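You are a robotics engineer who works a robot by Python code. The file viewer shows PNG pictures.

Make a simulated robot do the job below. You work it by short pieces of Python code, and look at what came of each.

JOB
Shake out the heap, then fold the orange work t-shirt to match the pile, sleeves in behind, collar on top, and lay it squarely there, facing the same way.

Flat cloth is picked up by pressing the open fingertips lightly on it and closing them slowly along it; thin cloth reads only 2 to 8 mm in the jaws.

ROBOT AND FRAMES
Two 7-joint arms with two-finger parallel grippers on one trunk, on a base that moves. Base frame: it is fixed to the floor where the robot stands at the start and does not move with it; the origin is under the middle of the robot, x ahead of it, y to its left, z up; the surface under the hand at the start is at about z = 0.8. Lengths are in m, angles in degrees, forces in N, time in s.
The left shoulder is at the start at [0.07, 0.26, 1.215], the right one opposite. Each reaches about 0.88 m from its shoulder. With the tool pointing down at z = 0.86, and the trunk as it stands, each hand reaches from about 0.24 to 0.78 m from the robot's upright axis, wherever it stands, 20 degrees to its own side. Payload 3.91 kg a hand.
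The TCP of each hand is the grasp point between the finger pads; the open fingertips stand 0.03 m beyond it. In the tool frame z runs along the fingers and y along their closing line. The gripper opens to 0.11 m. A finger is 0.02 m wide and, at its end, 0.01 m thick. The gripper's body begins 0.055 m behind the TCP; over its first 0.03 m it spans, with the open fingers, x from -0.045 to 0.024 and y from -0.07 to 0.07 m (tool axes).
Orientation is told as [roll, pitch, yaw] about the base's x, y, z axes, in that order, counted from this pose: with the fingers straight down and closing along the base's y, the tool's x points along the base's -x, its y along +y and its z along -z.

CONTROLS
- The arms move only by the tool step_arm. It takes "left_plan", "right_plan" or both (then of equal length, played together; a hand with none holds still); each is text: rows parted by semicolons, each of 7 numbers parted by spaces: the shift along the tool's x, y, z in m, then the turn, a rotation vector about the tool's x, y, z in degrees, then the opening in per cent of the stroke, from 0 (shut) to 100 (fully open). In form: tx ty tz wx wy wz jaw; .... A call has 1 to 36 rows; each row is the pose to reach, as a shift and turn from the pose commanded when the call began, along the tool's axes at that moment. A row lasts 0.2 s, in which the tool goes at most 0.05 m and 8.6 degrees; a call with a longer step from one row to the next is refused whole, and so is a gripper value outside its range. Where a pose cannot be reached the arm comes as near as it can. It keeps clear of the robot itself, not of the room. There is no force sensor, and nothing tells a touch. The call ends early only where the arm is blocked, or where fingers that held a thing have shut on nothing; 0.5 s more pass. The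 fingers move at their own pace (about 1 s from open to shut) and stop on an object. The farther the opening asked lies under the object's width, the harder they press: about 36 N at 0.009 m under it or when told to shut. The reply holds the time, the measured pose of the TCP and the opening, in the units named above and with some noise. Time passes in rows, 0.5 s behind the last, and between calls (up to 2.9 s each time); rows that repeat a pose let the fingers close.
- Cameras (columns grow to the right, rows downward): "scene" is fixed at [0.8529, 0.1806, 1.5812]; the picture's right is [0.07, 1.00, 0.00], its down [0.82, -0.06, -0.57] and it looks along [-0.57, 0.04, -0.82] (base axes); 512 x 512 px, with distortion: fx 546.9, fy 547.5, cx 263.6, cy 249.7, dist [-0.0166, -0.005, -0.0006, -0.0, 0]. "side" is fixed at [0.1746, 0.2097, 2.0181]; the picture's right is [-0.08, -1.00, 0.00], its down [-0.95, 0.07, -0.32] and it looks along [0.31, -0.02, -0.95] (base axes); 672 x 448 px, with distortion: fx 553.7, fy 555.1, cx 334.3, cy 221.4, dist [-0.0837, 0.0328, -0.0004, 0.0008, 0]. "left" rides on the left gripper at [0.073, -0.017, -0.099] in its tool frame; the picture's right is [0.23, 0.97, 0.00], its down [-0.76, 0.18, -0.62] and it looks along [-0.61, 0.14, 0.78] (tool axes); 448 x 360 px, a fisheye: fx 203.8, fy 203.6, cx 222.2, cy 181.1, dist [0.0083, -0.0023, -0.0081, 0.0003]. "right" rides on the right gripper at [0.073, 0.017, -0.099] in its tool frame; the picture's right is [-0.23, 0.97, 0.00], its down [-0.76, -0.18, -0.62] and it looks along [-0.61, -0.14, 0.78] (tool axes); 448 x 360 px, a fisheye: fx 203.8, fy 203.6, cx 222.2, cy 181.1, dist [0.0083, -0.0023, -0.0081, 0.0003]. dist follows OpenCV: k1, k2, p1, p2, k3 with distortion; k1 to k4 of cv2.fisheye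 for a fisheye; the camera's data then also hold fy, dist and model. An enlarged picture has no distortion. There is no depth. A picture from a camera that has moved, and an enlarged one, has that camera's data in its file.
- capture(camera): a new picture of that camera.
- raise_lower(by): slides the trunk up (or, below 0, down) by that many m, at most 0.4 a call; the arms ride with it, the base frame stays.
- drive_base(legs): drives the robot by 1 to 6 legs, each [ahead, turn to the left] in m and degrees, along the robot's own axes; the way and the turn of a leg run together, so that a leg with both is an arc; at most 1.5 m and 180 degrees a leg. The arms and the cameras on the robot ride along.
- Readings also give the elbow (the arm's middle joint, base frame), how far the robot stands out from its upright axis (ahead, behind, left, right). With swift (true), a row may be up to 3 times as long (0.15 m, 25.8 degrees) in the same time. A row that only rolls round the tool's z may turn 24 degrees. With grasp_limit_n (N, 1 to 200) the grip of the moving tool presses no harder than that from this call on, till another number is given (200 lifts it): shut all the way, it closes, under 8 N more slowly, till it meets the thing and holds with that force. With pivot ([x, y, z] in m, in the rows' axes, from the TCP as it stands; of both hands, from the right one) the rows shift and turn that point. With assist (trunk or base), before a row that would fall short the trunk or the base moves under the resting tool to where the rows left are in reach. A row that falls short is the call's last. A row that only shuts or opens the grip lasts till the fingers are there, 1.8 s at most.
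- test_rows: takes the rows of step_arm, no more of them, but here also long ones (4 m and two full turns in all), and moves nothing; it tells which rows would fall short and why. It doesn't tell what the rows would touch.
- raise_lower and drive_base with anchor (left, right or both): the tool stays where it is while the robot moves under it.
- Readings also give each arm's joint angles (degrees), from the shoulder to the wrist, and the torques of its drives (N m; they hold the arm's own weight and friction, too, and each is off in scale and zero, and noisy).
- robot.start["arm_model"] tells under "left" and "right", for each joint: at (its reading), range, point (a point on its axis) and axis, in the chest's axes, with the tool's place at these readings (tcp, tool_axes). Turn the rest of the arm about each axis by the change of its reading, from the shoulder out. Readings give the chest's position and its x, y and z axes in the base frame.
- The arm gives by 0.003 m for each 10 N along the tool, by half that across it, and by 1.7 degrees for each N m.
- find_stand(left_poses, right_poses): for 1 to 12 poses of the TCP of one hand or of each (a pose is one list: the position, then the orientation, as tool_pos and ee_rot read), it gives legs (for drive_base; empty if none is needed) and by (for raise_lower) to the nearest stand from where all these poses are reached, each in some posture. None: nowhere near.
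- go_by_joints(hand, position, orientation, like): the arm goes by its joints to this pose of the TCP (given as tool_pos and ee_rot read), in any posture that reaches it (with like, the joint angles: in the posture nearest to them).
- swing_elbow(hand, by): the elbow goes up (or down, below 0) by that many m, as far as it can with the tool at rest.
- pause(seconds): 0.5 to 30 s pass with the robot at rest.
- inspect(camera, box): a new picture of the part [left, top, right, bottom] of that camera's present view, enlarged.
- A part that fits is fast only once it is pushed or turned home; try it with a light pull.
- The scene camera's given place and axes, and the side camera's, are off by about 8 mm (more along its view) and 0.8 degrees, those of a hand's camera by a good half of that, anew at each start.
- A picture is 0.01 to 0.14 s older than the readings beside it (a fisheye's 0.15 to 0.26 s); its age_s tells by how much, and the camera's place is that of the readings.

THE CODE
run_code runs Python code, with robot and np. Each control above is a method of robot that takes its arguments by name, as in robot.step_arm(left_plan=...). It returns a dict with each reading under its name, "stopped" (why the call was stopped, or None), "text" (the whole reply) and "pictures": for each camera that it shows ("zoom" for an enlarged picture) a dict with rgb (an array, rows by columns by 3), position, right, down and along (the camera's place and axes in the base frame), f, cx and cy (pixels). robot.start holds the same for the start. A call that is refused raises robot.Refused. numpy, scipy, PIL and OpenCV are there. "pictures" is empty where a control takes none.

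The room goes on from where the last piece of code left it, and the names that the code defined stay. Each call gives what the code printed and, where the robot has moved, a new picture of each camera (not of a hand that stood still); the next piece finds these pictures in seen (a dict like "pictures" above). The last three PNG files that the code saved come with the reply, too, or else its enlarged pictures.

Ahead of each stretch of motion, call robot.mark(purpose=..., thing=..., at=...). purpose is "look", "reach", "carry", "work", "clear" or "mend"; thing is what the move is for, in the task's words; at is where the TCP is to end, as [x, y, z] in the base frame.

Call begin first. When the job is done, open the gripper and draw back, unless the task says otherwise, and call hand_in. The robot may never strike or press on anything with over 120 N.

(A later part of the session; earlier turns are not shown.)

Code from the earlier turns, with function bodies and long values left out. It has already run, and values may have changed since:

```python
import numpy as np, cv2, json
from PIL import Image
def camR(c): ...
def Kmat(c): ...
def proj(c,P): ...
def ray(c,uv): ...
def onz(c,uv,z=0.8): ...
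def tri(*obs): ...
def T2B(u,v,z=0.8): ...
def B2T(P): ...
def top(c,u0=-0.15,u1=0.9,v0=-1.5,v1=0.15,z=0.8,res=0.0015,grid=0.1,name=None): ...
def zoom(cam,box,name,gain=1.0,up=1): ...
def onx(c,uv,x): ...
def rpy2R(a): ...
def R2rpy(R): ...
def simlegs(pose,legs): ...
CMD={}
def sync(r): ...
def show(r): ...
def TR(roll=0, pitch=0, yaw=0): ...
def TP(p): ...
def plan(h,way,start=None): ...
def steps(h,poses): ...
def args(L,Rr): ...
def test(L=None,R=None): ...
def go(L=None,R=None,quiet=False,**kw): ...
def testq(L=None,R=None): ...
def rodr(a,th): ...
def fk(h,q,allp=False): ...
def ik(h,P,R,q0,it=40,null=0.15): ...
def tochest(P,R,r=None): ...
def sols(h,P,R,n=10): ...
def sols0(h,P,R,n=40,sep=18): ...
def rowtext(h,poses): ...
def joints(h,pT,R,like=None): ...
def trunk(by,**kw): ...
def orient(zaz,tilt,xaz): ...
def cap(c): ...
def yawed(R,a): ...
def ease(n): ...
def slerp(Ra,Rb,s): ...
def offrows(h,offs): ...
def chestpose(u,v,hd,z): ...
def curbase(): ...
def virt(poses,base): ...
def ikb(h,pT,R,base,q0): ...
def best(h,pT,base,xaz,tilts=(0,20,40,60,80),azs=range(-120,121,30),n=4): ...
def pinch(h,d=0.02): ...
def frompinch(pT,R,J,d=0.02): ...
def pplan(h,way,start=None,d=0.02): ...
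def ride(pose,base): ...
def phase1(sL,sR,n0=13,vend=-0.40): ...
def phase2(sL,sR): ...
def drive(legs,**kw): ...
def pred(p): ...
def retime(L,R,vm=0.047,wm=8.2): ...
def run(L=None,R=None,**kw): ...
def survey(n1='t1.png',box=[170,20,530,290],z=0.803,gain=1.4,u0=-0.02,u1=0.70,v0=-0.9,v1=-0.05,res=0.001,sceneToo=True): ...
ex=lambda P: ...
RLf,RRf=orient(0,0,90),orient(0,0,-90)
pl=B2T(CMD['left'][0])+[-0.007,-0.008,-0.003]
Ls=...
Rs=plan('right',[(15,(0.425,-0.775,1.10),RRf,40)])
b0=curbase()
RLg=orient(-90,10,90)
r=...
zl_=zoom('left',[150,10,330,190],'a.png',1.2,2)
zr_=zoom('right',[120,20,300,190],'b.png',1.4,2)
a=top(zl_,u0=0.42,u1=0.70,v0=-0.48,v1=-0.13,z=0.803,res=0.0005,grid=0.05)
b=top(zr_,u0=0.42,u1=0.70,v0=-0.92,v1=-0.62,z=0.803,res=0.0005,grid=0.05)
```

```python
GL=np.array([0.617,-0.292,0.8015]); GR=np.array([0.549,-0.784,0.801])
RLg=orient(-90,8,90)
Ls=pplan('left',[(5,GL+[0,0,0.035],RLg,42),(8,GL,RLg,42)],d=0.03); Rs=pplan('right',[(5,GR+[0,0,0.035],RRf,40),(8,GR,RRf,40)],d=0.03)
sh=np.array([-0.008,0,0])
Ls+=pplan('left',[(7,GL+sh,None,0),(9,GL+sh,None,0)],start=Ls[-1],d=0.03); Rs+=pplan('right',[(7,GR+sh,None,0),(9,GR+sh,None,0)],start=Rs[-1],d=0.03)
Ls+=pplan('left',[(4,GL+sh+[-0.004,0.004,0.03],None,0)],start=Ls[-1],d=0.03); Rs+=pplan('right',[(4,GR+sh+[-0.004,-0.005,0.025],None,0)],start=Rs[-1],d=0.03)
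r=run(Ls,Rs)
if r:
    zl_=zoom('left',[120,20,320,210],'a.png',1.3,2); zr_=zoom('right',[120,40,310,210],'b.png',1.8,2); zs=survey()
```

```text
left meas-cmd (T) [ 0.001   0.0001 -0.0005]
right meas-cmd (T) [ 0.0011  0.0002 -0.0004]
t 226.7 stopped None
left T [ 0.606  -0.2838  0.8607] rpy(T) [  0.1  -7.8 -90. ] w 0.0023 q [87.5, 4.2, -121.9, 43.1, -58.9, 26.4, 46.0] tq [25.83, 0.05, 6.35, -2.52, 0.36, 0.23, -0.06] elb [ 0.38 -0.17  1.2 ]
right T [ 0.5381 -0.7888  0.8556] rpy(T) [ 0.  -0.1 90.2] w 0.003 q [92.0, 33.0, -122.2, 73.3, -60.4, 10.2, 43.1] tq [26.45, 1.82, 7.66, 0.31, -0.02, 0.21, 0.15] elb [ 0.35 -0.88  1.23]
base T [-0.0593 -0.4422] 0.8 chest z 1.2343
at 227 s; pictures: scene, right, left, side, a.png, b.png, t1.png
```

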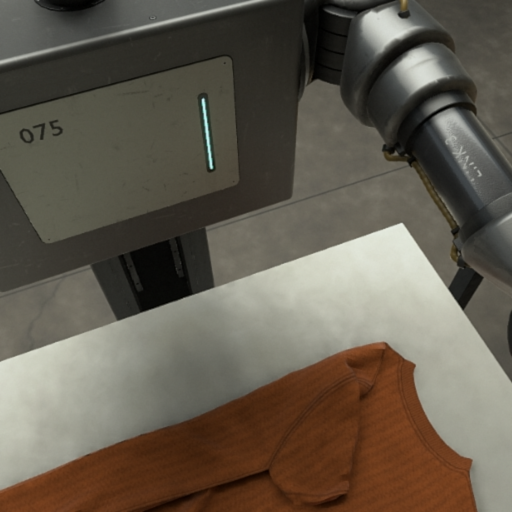

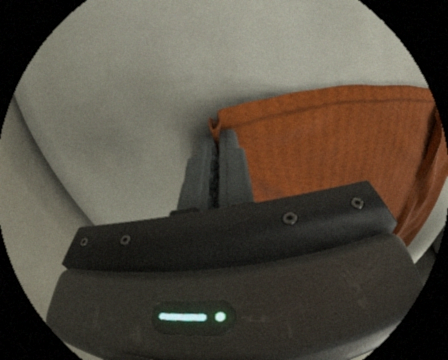

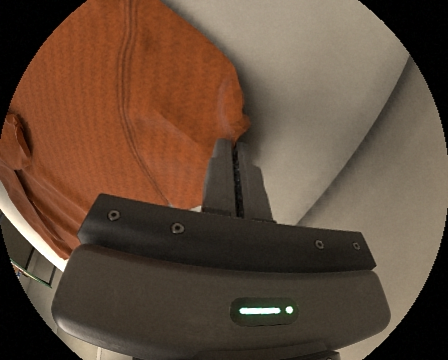

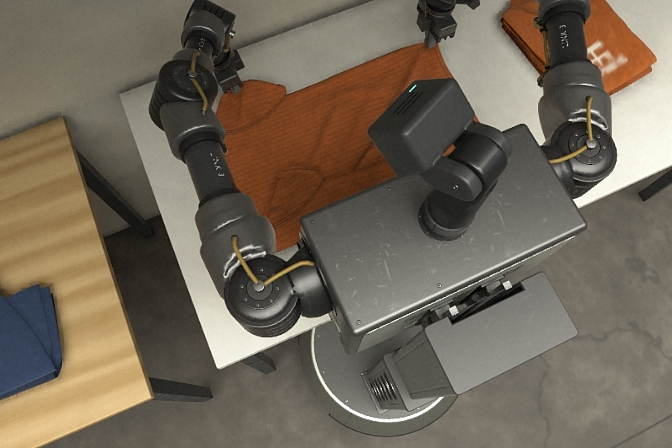

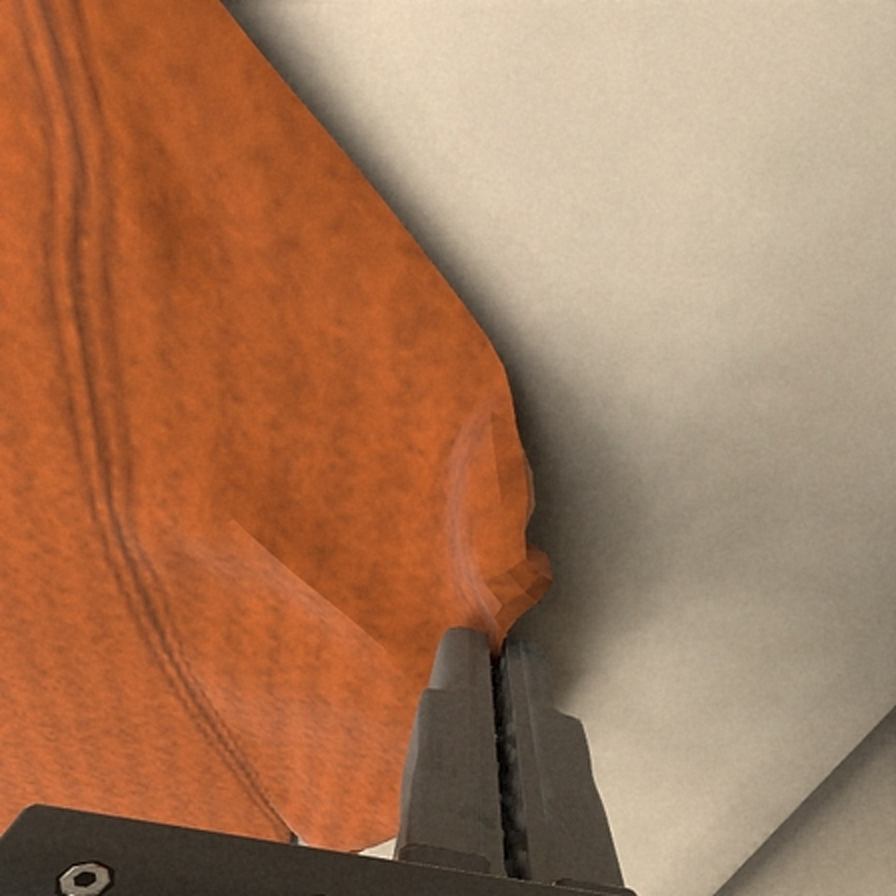

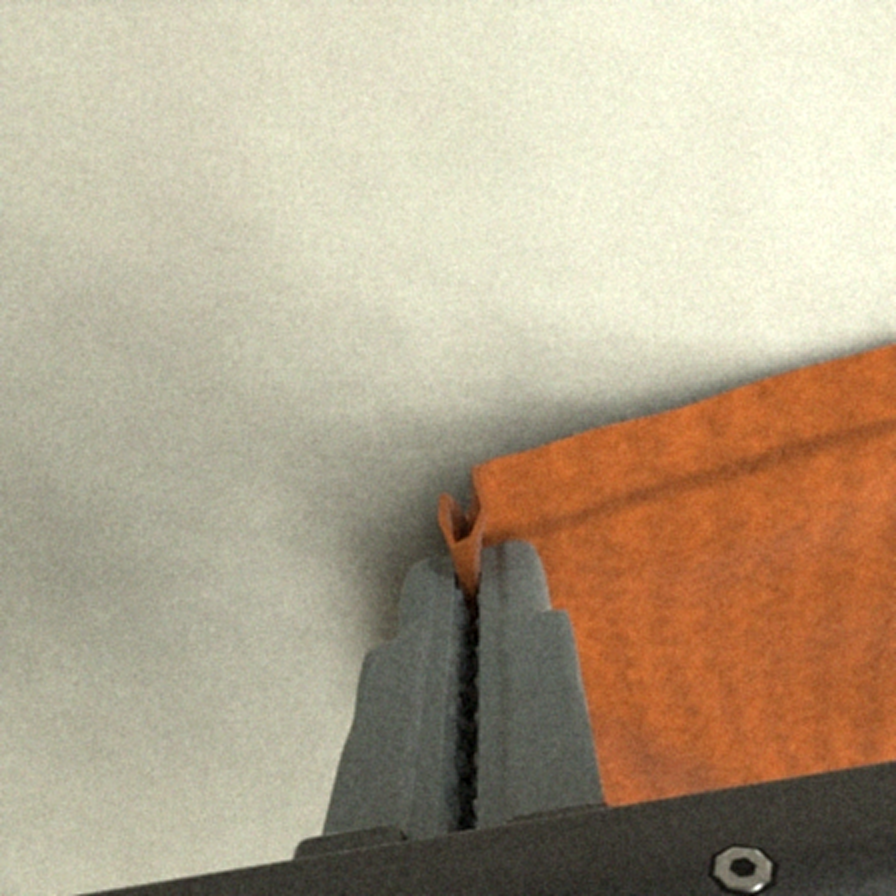

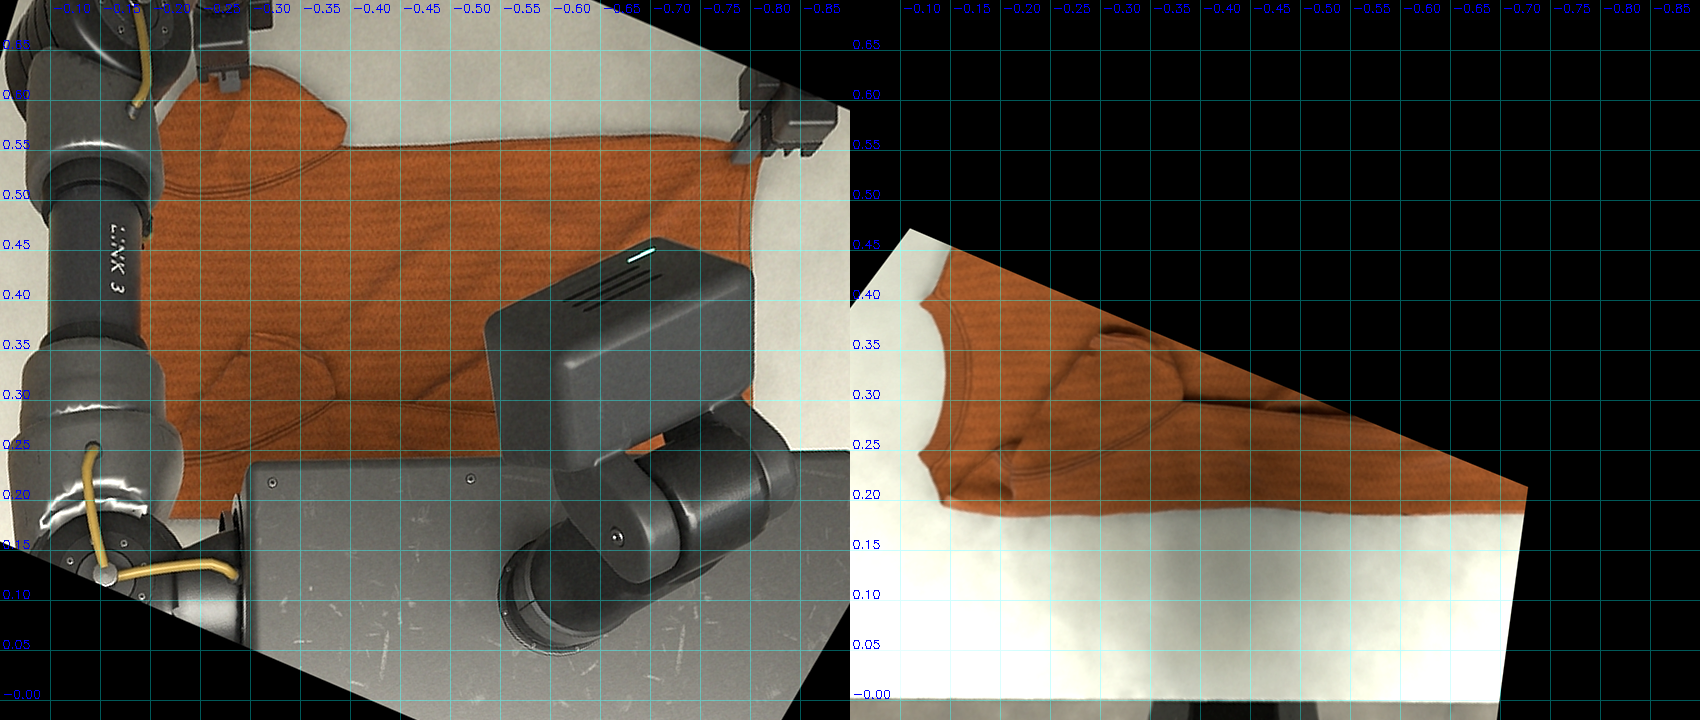

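```python
RLe,RRe=orient(-35,26,90),orient(0,28,-90)
Ls=pplan('left',[(t,p,slerp(CMD['left'][1],RLe,s),0) for t,p,s in [(3,(0.56,-0.286,0.895),.12),(6,(0.47,-0.285,0.938),.45),(9,(0.385,-0.285,0.905),.8),(13,(0.325,-0.287,0.828),1)]],d=0.03)
Rs=pplan('right',[(t,p,slerp(CMD['right'][1],RRe,s),0) for t,p,s in [(3,(0.513,-0.79,0.855),.12),(6,(0.465,-0.791,0.876),.45),(9,(0.418,-0.791,0.857),.8),(13,(0.386,-0.79,0.818),1)]],d=0.03)
robot.mark(purpose='work',thing='far side and sleeve of the orange work t-shirt (fold in)',at=Ls[-1][0].tolist())
r=run(Ls,Rs)
if r:
    zl_=zoom('left',[100,0,330,210],'a.png',1.3,2); zr_=zoom('right',[90,20,330,210],'b.png',1.8,2); zs=survey()
```

```text
left meas-cmd (T) [ 0.0008 -0.0001 -0.0014]
right meas-cmd (T) [ 0.0008 -0.0002 -0.0009]
t 229.9 stopped None
left T [ 0.315  -0.2796  0.8536] rpy(T) [ 21.7 -14.3 -92.7] w 0.0023 q [79.7, 31.7, -115.1, 136.2, -58.8, -50.9, 91.7] tq [16.4, 0.87, 7.87, 3.08, 0.58, -0.12, -0.02] elb [ 0.33 -0.    1.16]
right T [ 0.3727 -0.7902  0.8436] rpy(T) [-28.    0.1  90. ] w 0.003 q [84.5, 60.3, -123.2, 128.0, -41.2, -48.4, 51.2] tq [15.76, 2.96, 7.26, 4.53, 0.63, -0.15, 0.21] elb [ 0.22 -1.01  1.2 ]
base T [-0.0593 -0.4422] 0.8 chest z 1.2335
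at 230 s; pictures: scene, right, left, side, a.png, b.png, t1.png
```

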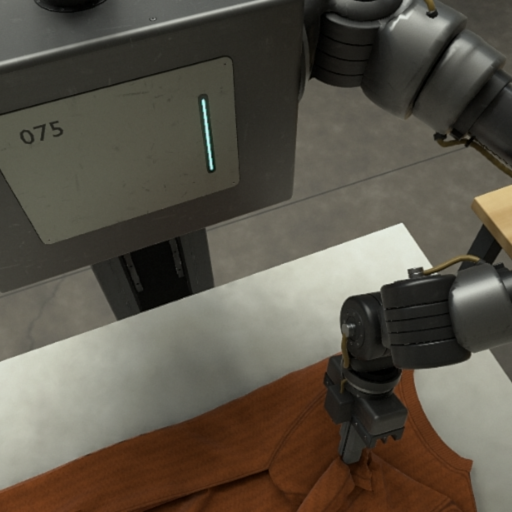

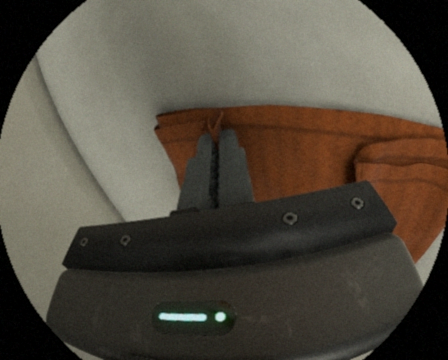

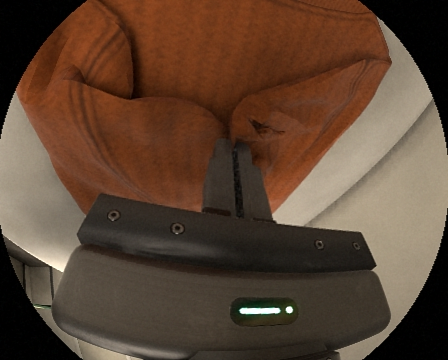

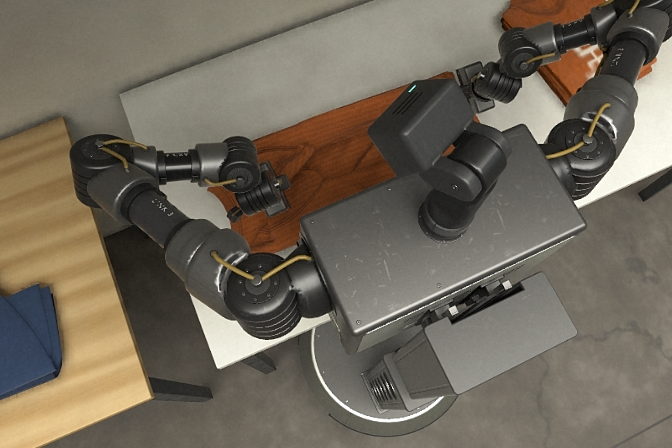

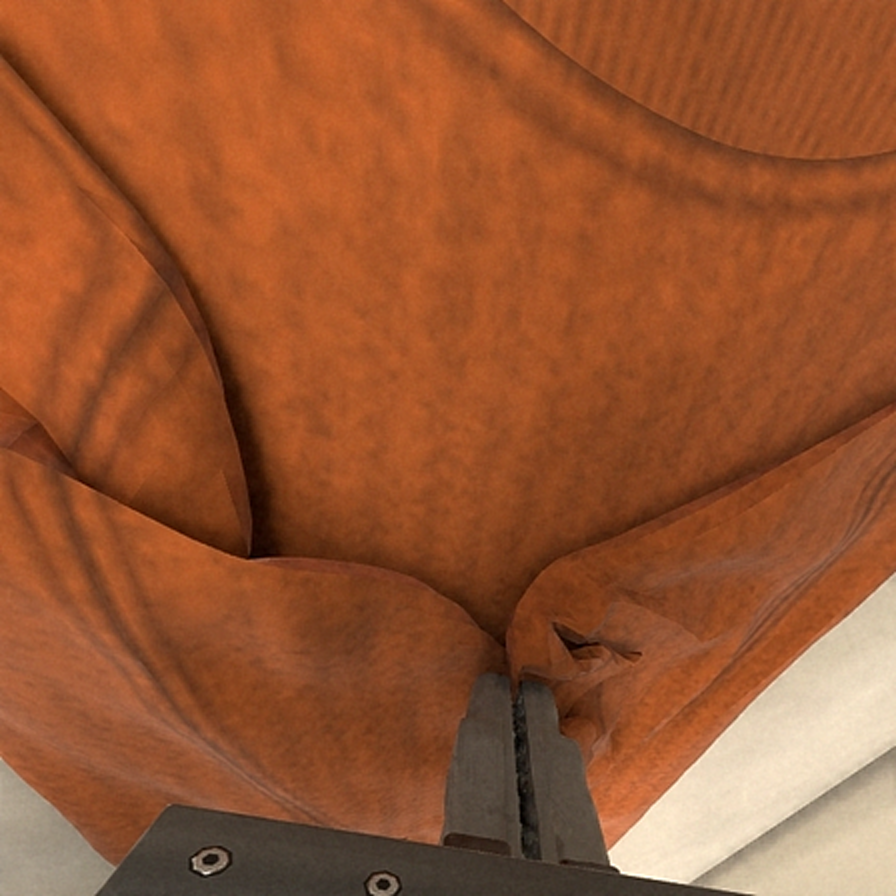

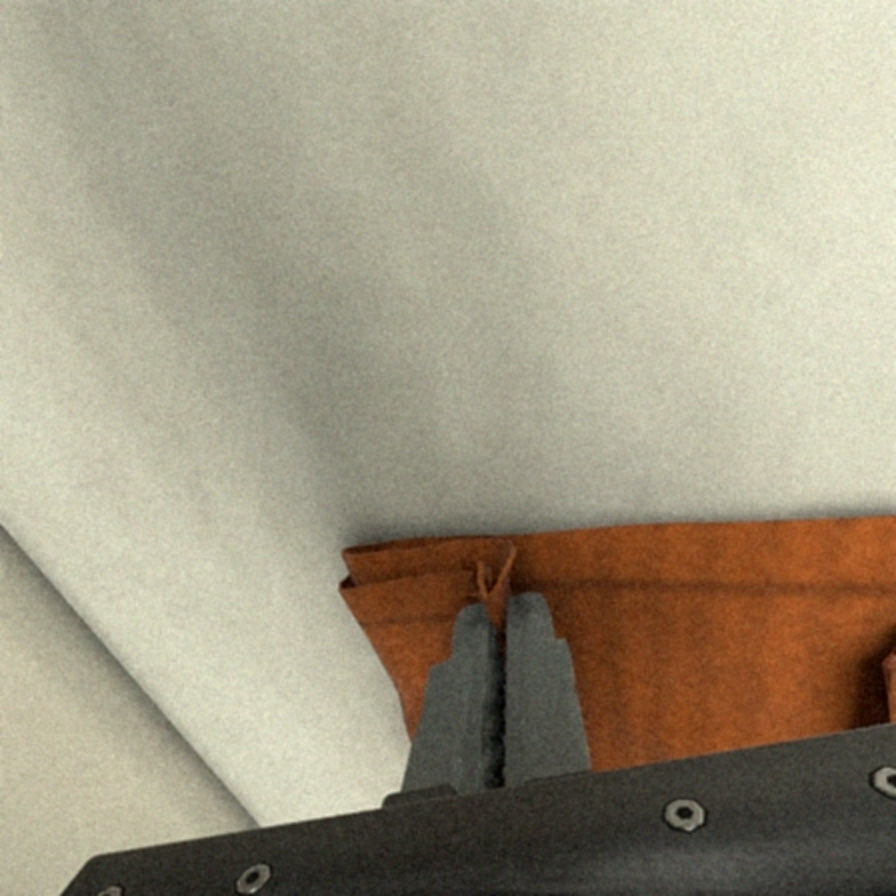

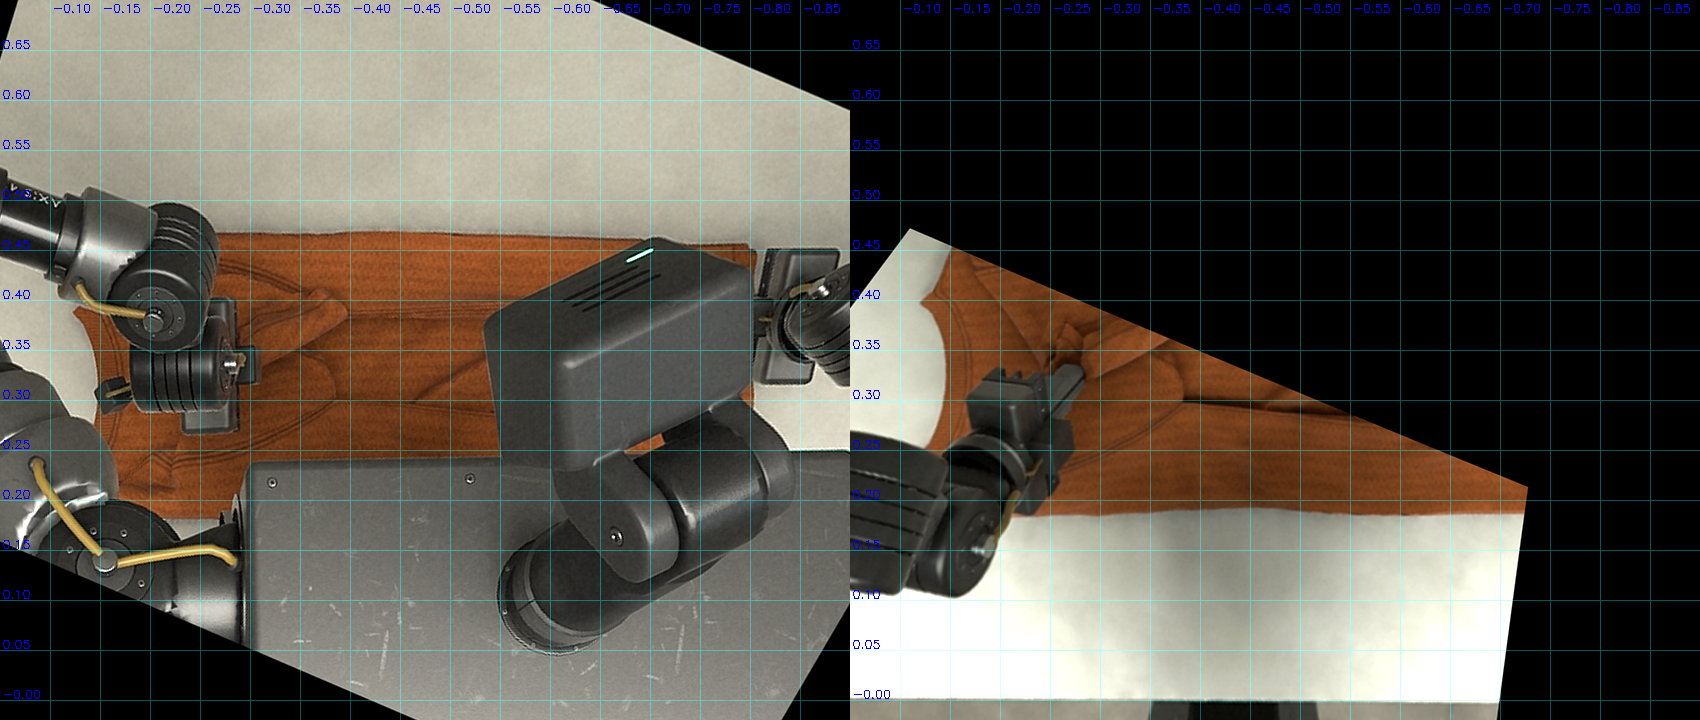

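```python
print(B2T(onz(seen['left'],[(390,62),(330,145),(20,95)],0.806)))
Ls=pplan('left',[(4,(0.304,-0.287,0.822),orient(-45,26,90),0)],d=0.03)
Rs=pplan('right',[(4,(0.385,-0.79,0.814),None,0)],d=0.03)
r=run(Ls,Rs)
if r: zs=survey(); print(B2T(onz(seen['left'],[(390,62)],0.806)))
```

```text
[[ 0.4806 -0.1708  0.806 ]
 [ 0.4824 -0.2987  0.806 ]
 [ 0.1883 -0.2407  0.806 ]]
left meas-cmd (T) [ 0.0011  0.0001 -0.0008]
right meas-cmd (T) [ 0.0003  0.0002 -0.0007]
t 231.2 stopped None
left T [ 0.2958 -0.2776  0.8482] rpy(T) [ 19.3 -17.9 -93. ] w 0.0023 q [75.3, 37.4, -112.3, 137.4, -52.9, -49.9, 82.1] tq [14.58, 1.38, 7.66, 3.82, 0.88, -0.17, -0.1] elb [0.31 0.03 1.14]
right T [ 0.3712 -0.7898  0.8398] rpy(T) [-28.    0.1  90. ] w 0.003 q [83.7, 60.3, -123.2, 127.8, -40.3, -48.9, 50.4] tq [15.68, 3.76, 7.29, 4.78, 0.72, -0.04, 0.12] elb [ 0.22 -1.01  1.19]
base T [-0.0593 -0.4422] 0.8 chest z 1.2335
[[ 0.4806 -0.1708  0.806 ]]
at 231 s; pictures: scene, right, left, side, t1.png
```

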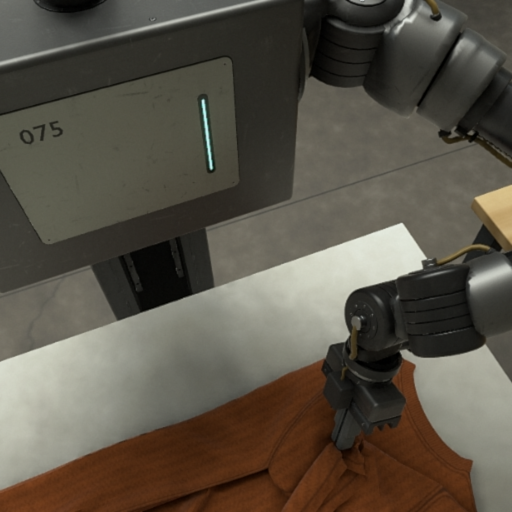

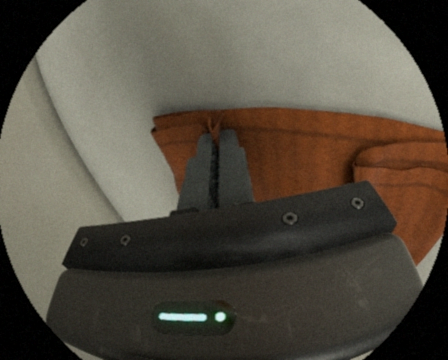

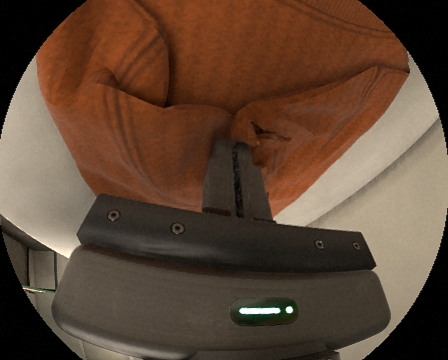

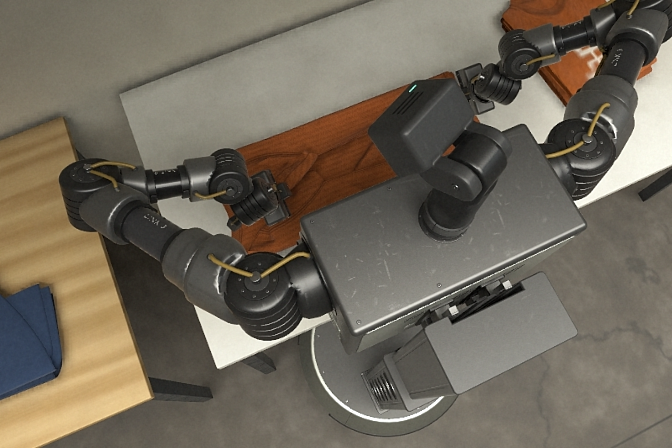

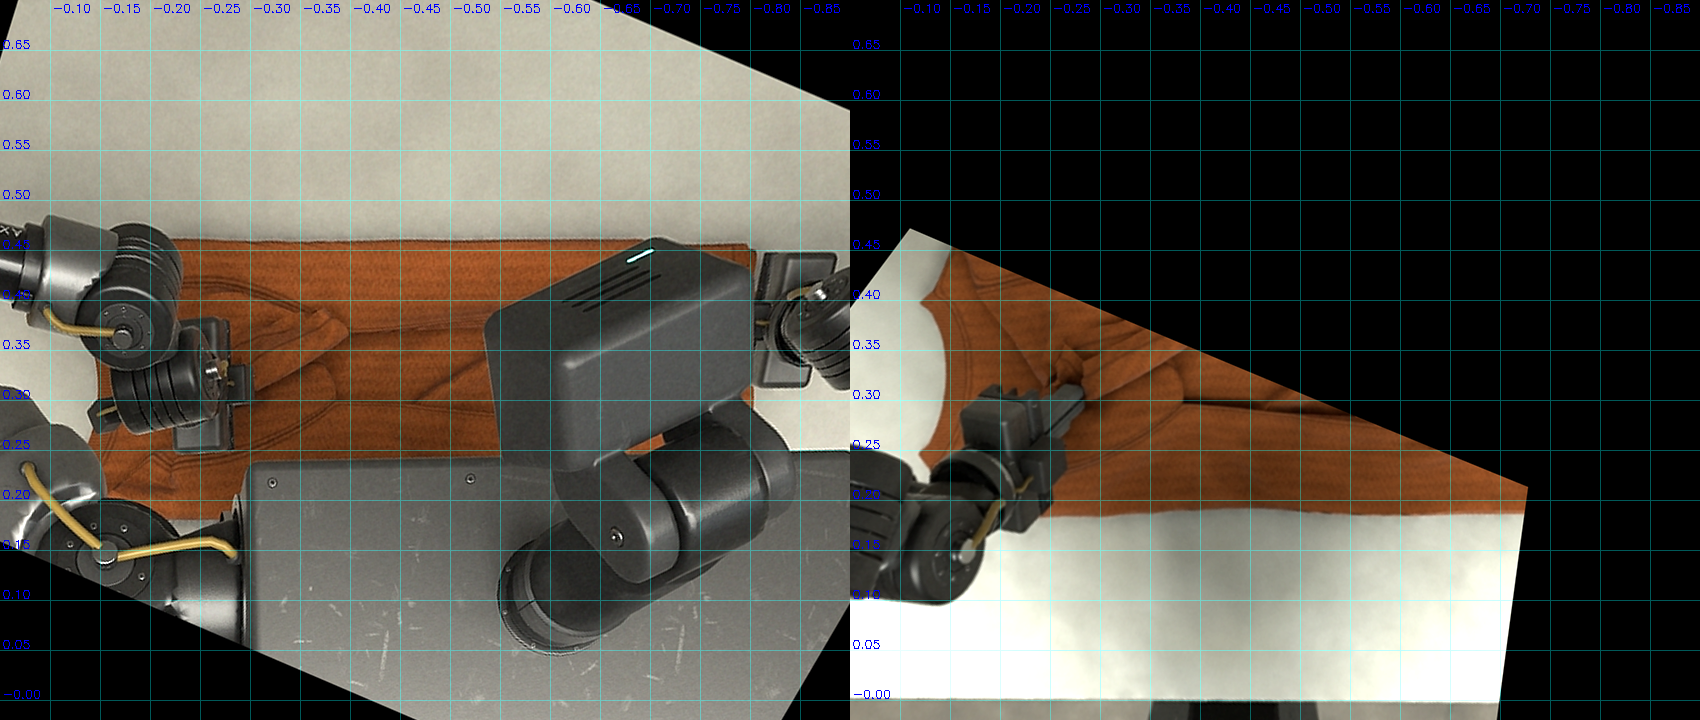

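```python
def leg_to(b,legs):
    e=simlegs([b[0],b[1],b[2]],legs); return (e[0],e[1],e[2],b[3])
b0=curbase()
UNg,UFg=0.217,0.437
def hf(vs):
    # (v,z of tips, left orient, right orient)
    K=[(-0.18,0.80,orient(0,12,0),orient(0,0,0)),(-0.27,0.93,orient(-50,25,0),orient(90,12,0)),(-0.38,1.03,orient(-60,38,0),orient(90,25,0)),(-0.48,1.09,orient(-60,40,0),orient(90,25,0)),(-0.62,0.99,orient(-45,30,0),orient(90,20,0)),(-0.777,0.815,orient(0,20,0),orient(0,0,0))]
    L=[frompinch((UFg,v,z),a,0,0.03) for v,z,a,b in K]; R=[frompinch((UNg,v,z),b,0,0.03) for v,z,a,b in K]
    return L,R
L,R=hf(0)
for d in (-0.10,-0.14):
  for h1,h2 in ((20,-26),(24,-30)):
    b1=leg_to(b0,[[d,h1]]); b2=(b1[0],b1[1],h2,b1[3]); bm=(b1[0],b1[1],0,b1[3])
    up=lambda p:[p[0]+[0,0,0.12],p[1],0]
    LL=virt([up(L[0])]+L[:3],b1)+virt([L[2]],bm)+virt(L[2:],b2); RR=virt([up(R[0])]+R[:3],b1)+virt([R[2]],bm)+virt(R[2:],b2)
    print(d,h1,h2,np.round(b1,3),testq(LL,RR))
```

```text
-0.1 20 -26 [-0.158 -0.46  20.762  1.234] left hand would fall short: row 2, 9 (row 2: the arm would meet the other arm; short by 0.095 m and 0.0 degrees; another posture of the arm reaches the last pose; with assist the robot looks for a place from which the rows are in reach)
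-0.1 24 -30 [-0.157 -0.464 24.762  1.234] right hand would fall short: row 6 (row 6: the arm would meet the robot's body; short by 0.015 m and 2.0 degrees; another posture of the arm reaches the last pose; with assist the robot looks for a place from which the rows are in reach)
-0.14 20 -26 [-0.197 -0.468 20.762  1.234] left hand would fall short: row 1 (row 1: the arm would meet the other arm; short by 0.018 m and 6.0 degrees; another posture of the arm reaches the last pose; with assist the robot looks for a place from which the rows are in reach)
right hand would fall short: row 1 (row 1: the arm would meet the other arm; short by 0.025 m and 4.0 degrees; another posture of the arm reaches the last pose; with assist the robot looks for a place from which the rows are in reach)
-0.14 24 -30 [-0.196 -0.473 24.762  1.234] left hand would fall short: row 1, 9 (row 1: the arm would meet the other arm; short by 0.036 m and 11.0 degrees; another posture of the arm reaches the last pose; with assist the robot looks for a place from which the rows are in reach)
right hand would fall short: row 1, 6 (row 1: the arm would meet the other arm; short by 0.023 m and 4.0 degrees; another posture of the arm reaches the last pose; with assist the robot looks for a place from which the rows are in reach)
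at 231 s; pictures: scene, side
```

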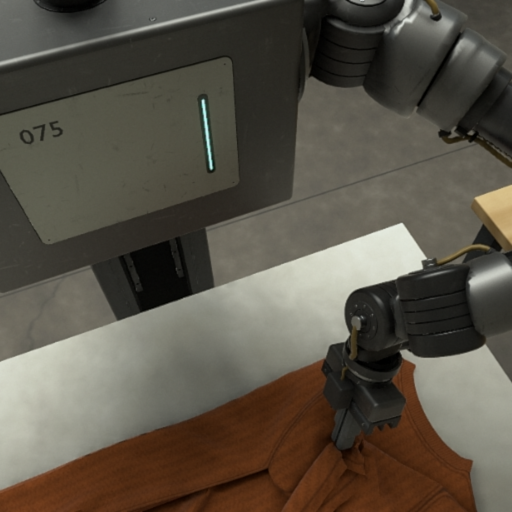

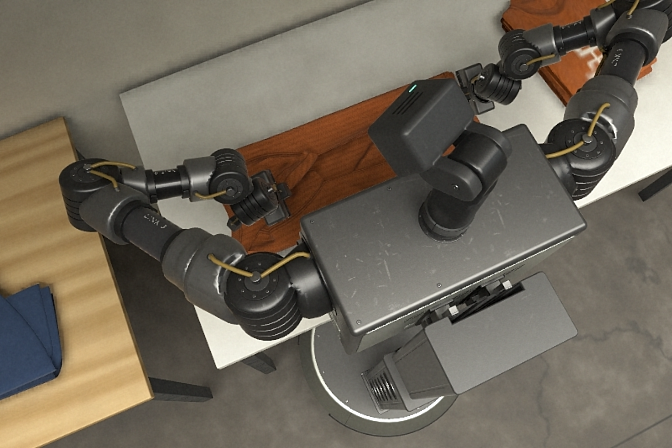

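```python
def lean(au,av,xaz):
    """tool points toward +u by au and +v by av (degrees)"""
    return orient(np.degrees(np.arctan2(av,au)),np.hypot(au,av),xaz)
pl=B2T(CMD['left'][0]); pr=B2T(CMD['right'][0])
relL=[[TP(pl+[-0.015,0.012,0.035]),CMD['left'][1],28],[TP((0.45,-0.27,0.98)),lean(5,-5,30),40]]
relR=[[TP(pr+[-0.022,0,0.03]),CMD['right'][1],28],[TP((0.40,-0.62,0.98)),lean(15,0,-40),40]]
def hf(aL0,aL1,aR):
    K=[(-0.18,0.80,lean(aL0,0,0),lean(aR,0,0)),(-0.27,0.93,lean(aL0,-18,0),lean(aR,8,0)),(-0.38,1.03,lean(aL0,-32,0),lean(aR-5,22,0)),(-0.48,1.09,lean(aL0,-32,0),lean(aR-5,22,0)),(-0.62,0.99,lean(aL1,-20,0),lean(aR,15,0)),(-0.777,0.815,lean(aL1,0,0),lean(aR,0,0))]
    L=[frompinch((UFg,v,z),a,0,0.03) for v,z,a,b in K]; R=[frompinch((UNg,v,z),b,0,0.03) for v,z,a,b in K]
    return L,R
for d,h1,h2,aL0,aL1,aR in ((-0.12,22,-27,3,10,15),(-0.14,22,-27,5,14,18),(-0.14,20,-27,3,12,10),(-0.16,20,-27,8,18,20),(-0.12,24,-30,0,8,8)):
    L,R=hf(aL0,aL1,aR)
    b1=leg_to(b0,[[d,h1]]); b2=(b1[0],b1[1],h2,b1[3]); bm=(b1[0],b1[1],0,b1[3])
    LL=relL+virt([up(L[0])]*2+L[:3],b1)+virt([L[2]],bm)+virt(L[2:],b2); RR=relR+[relR[-1]]+virt([up(R[0])]+R[:3],b1)+virt([R[2]],bm)+virt(R[2:],b2)
    print(d,h1,h2,aL0,aL1,aR,np.round(b1,3),testq(LL,RR).replace('; with assist the robot looks for a place from which the rows are in reach',''))
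```

```text
-0.12 22 -27 3 10 15 [-0.177 -0.466 22.762  1.234] left hand would fall short: row 5, 12 (row 5: the arm would meet the other arm; short by 0.09 m and 0.0 degrees; another posture of the arm reaches the last pose)
right hand would fall short: row 4, 5 (row 4: the arm would meet the other arm; short by 0.122 m and 8.0 degrees; another posture of the arm reaches the last pose)
-0.14 22 -27 5 14 18 [-0.197 -0.47  22.762  1.234] left hand would fall short: row 5, 6, 12 (row 5: joint 3 at its end (1 is at the shoulder); short by 0.12 m and 0.0 degrees; another posture of the arm reaches the last pose)
right hand would fall short: row 4, 5, 6 (row 4: the arm would meet the other arm; short by 0.135 m and 9.0 degrees; another posture of the arm reaches the last pose)
-0.14 20 -27 3 12 10 [-0.197 -0.468 20.762  1.234] left hand would fall short: row 5, 6, 12 (row 5: joint 3 at its end (1 is at the shoulder); short by 0.12 m and 0.0 degrees; another posture of the arm reaches the last pose)
right hand would fall short: row 4, 5, 6 (row 4: the arm would meet the other arm; short by 0.117 m and 8.0 degrees; another posture of the arm reaches the last pose)
-0.16 20 -27 8 18 20 [-0.217 -0.472 20.762  1.234] left hand would fall short: row 5, 6, 12 (row 5: the arm would meet the other arm; short by 0.11 m and 0.0 degrees; another posture of the arm reaches the last pose)
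right hand would fall short: row 4, 5, 9 (row 4: the arm would meet the other arm; short by 0.131 m and 9.0 degrees; another posture of the arm reaches the last pose)
-0.12 24 -30 0 8 8 [-0.177 -0.468 24.762  1.234] left hand would fall short: row 3, 4, 5, 6, 12 (row 3: joint 3 at its end (1 is at the shoulder); short by 0.016 m and 4.0 degrees; another posture of the arm reaches the last pose)
right hand would fall short: row 4, 6, 9 (row 4: the arm would meet the other arm; short by 0.123 m and 8.0 degrees; another posture of the arm reaches the last pose)
at 231 s; pictures: scene, side
```

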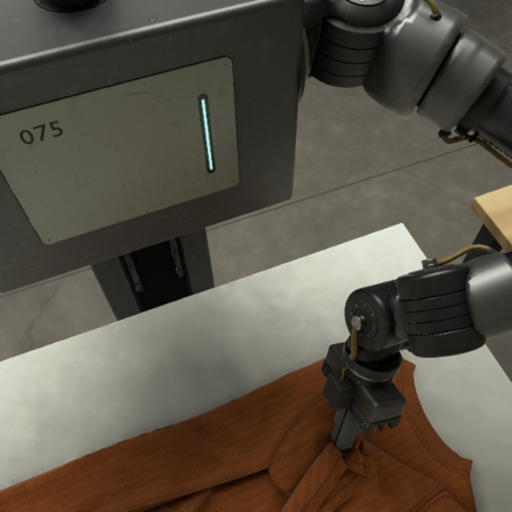

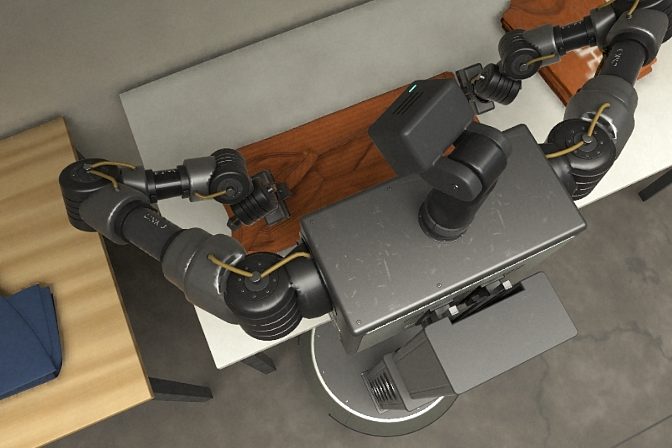

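```python
relL=[[TP(pl+[-0.015,0.012,0.035]),CMD['left'][1],28],[TP((0.36,-0.27,0.98)),lean(8,-5,30),40]]
relR=[[TP(pr+[-0.022,0,0.03]),CMD['right'][1],28],[TP((0.50,-0.60,0.98)),lean(5,0,-40),40]]
def hf(aF0,aF1,aN,lvF=25,lvN=-15):
    K=[(-0.18,0.80,lean(aF0,0,0),lean(aN,0,0)),(-0.27,0.93,lean(aF0,15,0),lean(aN,-5,0)),(-0.38,1.03,lean(aF0,25,0),lean(aN,-10,0)),(-0.48,1.09,lean(aF0,35,0),lean(aN-5,-20,0)),(-0.62,0.99,lean(aF1,35,0),lean(aN,-20,0)),(-0.777,0.815,lean(aF1,lvF,0),lean(aN,lvN,0))]
    R=[frompinch((UFg,v,z),a,0,0.03) for v,z,a,b in K]; L=[frompinch((UNg,v,z),b,0,0.03) for v,z,a,b in K]
    return L,R
for d,h1,h2,aF0,aF1,aN,lf,ln in ((-0.11,24,-18,8,5,12,35,-15),(-0.12,26,-20,12,8,15,35,-20),(-0.10,24,-16,8,0,10,40,-20),(-0.10,28,-22,8,5,8,40,-10)):
    L,R=hf(aF0,aF1,aN,lf,ln)
    b1=leg_to(b0,[[d,h1]]); b2=(b1[0],b1[1],h2,b1[3]); bm=(b1[0],b1[1],0,b1[3])
    LL=relL+virt([up(L[0])]+L[:4],b1)+virt([L[3]],bm)+virt(L[3:],b2); RR=relR+virt([up(R[0])]+R[:4],b1)+virt([R[3]],bm)+virt(R[3:],b2)
    print(d,h1,h2,aF0,aF1,aN,np.round(b1,3),testq(LL,RR).replace('; with assist the robot looks for a place from which the rows are in reach',''))
```

```text
-0.11 24 -18 8 5 12 [-0.167 -0.466 24.762  1.234] left hand would fall short: row 9 (row 9: joint 4 at its end (1 is at the shoulder); short by 0.015 m and 2.0 degrees; another posture of the arm reaches the last pose)
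right hand would fall short: row 4 (row 4: joint 2, 3 at its end (1 is at the shoulder); short by 0.05 m and 0.0 degrees; another posture of the arm reaches the last pose)
-0.12 26 -20 12 8 15 [-0.176 -0.47  26.762  1.234] left hand would fall short: row 9, 10 (row 9: joint 4 at its end (1 is at the shoulder); short by 0.034 m and 5.0 degrees; another posture of the arm reaches the last pose)
right hand would fall short: row 4 (row 4: joint 2, 3 at its end (1 is at the shoulder); short by 0.011 m and 0.0 degrees; another posture of the arm reaches the last pose)
-0.1 24 -16 8 0 10 [-0.157 -0.464 24.762  1.234] right hand would fall short: row 4 (row 4: joint 2, 3 at its end (1 is at the shoulder); short by 0.021 m and 0.0 degrees; another posture of the arm reaches the last pose)
-0.1 28 -22 8 5 8 [-0.156 -0.467 28.762  1.234] left hand would fall short: row 9, 10 (row 9: joint 4 at its end (1 is at the shoulder); short by 0.036 m and 5.0 degrees; another posture of the arm reaches the last pose)
at 231 s; pictures: scene, side
```

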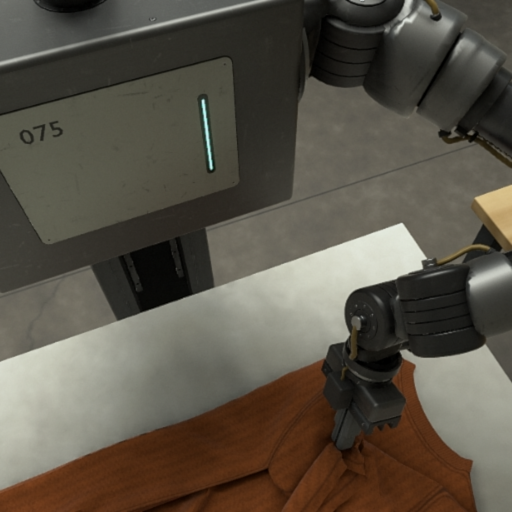

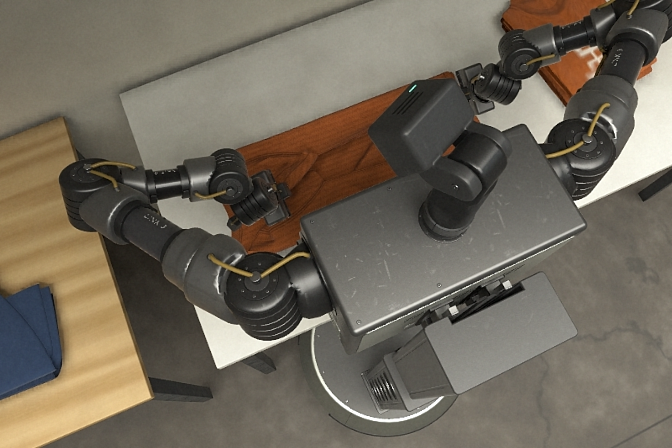

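```python
for d,h1,h2,aF0,aF1,aN,lf,ln in ((-0.10,28,-16,10,0,8,40,-20),(-0.10,28,-18,10,0,5,40,-10),(-0.10,28,-18,10,0,5,35,0)):
    L,R=hf(aF0,aF1,aN,lf,ln)
    b1=leg_to(b0,[[d,h1]]); b2=(b1[0],b1[1],h2,b1[3]); bm=(b1[0],b1[1],0,b1[3])
    LL=relL+virt([up(L[0])]+L[:4],b1)+virt([L[3]],bm)+virt(L[3:],b2); RR=relR+virt([up(R[0])]+R[:4],b1)+virt([R[3]],bm)+virt(R[3:],b2)
    print(d,h1,h2,aF0,aF1,aN,np.round(b1,3),testq(LL,RR).replace('; with assist the robot looks for a place from which the rows are in reach',''))
print(B2T(virt([up(L[0])],b1)[0][0]),B2T(virt([up(R[0])],b1)[0][0]))
```

```text
-0.1 28 -16 10 0 8 [-0.156 -0.467 28.762  1.234] every row is in reach
-0.1 28 -18 10 0 5 [-0.156 -0.467 28.762  1.234] every row is in reach
-0.1 28 -18 10 0 5 [-0.156 -0.467 28.762  1.234] left hand would fall short: row 11 (row 11: joint 2, 5 at its end (1 is at the shoulder); short by 0.037 m and 3.0 degrees; no clear posture reaches the last pose from here; it does with the tool turned by [-12.0, -9.0, -1.0] degrees about the base axes)
[ 0.4015 -0.3624  0.9499] [ 0.5935 -0.4645  0.9495]
at 231 s; pictures: scene, side
```

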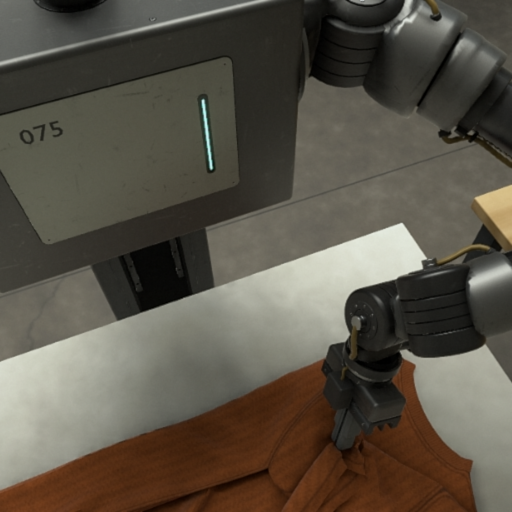

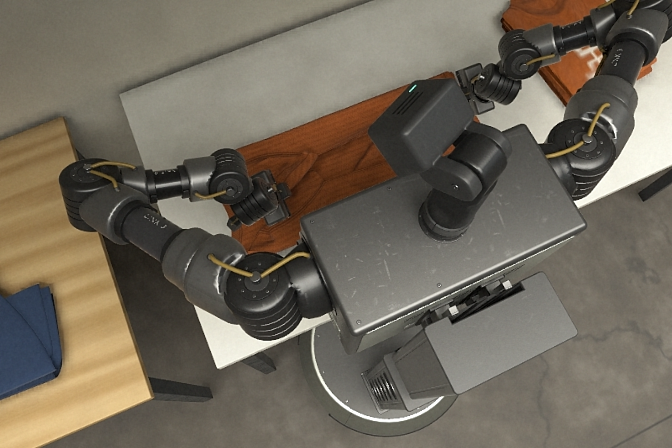

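```python
L,R=hf(10,0,5,40,-12); b1=leg_to(b0,[[-0.10,28]])
up2=lambda p:[p[0]+[0,0,0.14],p[1],40]
hl=virt([up2(L[0])],b1)[0]; hr=virt([up2(R[0])],b1)[0]
Ls=plan('left',[(2,pl+[0,0,-0.003],None,18),(3,pl+[0,0,-0.003],None,20),(6,pl+[-0.02,0.012,0.028],None,28),(9,(0.30,-0.285,0.94),lean(10,-8,60),34),(22,B2T(hl[0]),hl[1],40)])
Rs=plan('right',[(2,pr,None,20),(3,pr,None,24),(6,pr+[-0.03,0,0.018],None,30),(9,(0.36,-0.76,0.93),lean(18,0,-75),34),(22,B2T(hr[0]),hr[1],40)])
robot.mark(purpose='reach',thing='shoulders of the orange work t-shirt',at=TP((UFg,-0.18,0.83)).tolist())
r=run(Ls,Rs)
```

```text
left meas-cmd (T) [ 0.0007 -0.0005 -0.0011]
right meas-cmd (T) [ 0.0006 -0.     -0.0014]
t 246.6 stopped None
left T [ 0.4022 -0.3629  0.9688] rpy(T) [ -0.1   5.  151.8] w 0.0423 q [114.9, 5.5, -126.8, 113.5, -48.5, 5.5, -15.2] tq [19.49, 2.18, 7.77, -1.5, 0.19, -0.04, -0.01] elb [ 0.36 -0.16  1.38]
right T [ 0.594  -0.4645  0.9681] rpy(T) [  0.3   9.9 152.1] w 0.0428 q [100.7, -12.0, -125.4, 49.6, -67.5, 22.0, 3.2] tq [29.11, 3.6, 4.98, -0.78, 0.13, -0.03, 0.22] elb [ 0.37 -0.59  1.28]
base T [-0.0593 -0.4422] 0.8 chest z 1.2334
at 247 s; pictures: scene, right, left, side
```

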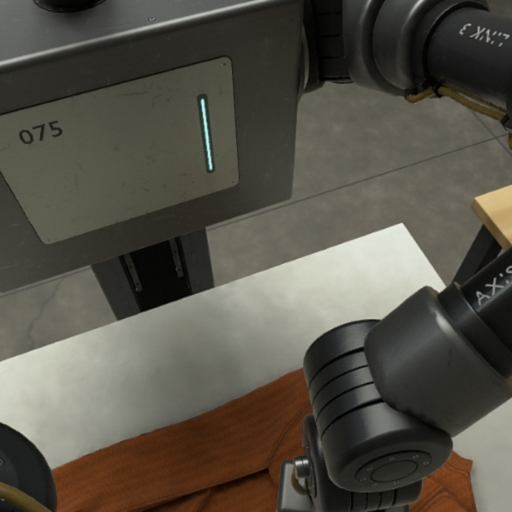

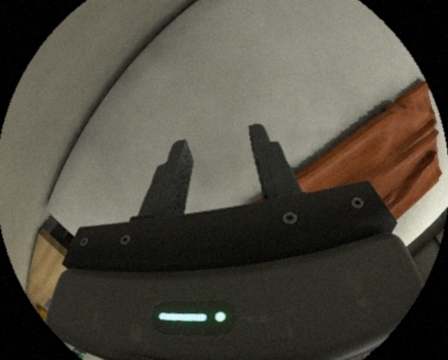

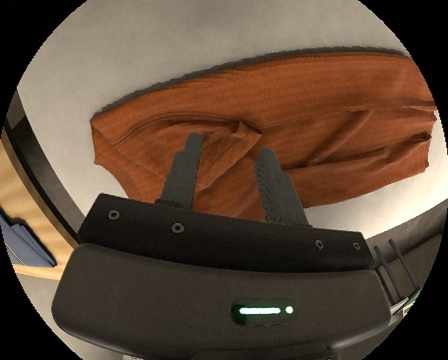

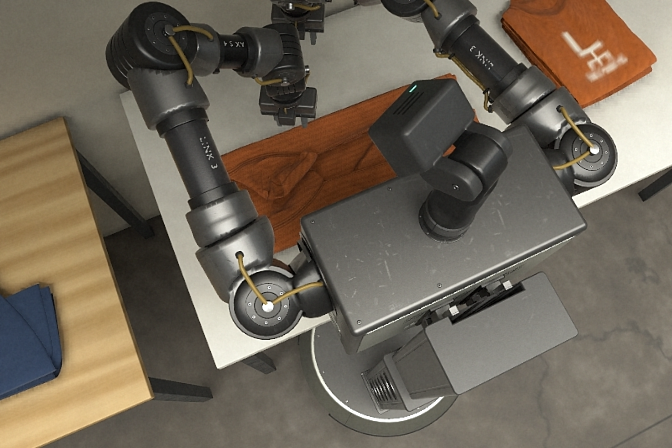

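```python
za=zoom('side',[215,125,345,235],'a.png',1.6,2)
zl_=zoom('left',[80,60,290,220],'b.png',1.4,2)
a=top(cap('left')[0],u0=0.12,u1=0.54,v0=-0.88,v1=-0.08,z=0.806,res=0.0007,grid=0.05)
Image.fromarray(np.clip(a*1.4,0,255).astype(np.uint8)).save('t1.png')
```

```text
at 247 s; pictures: a.png, b.png, t1.png
```

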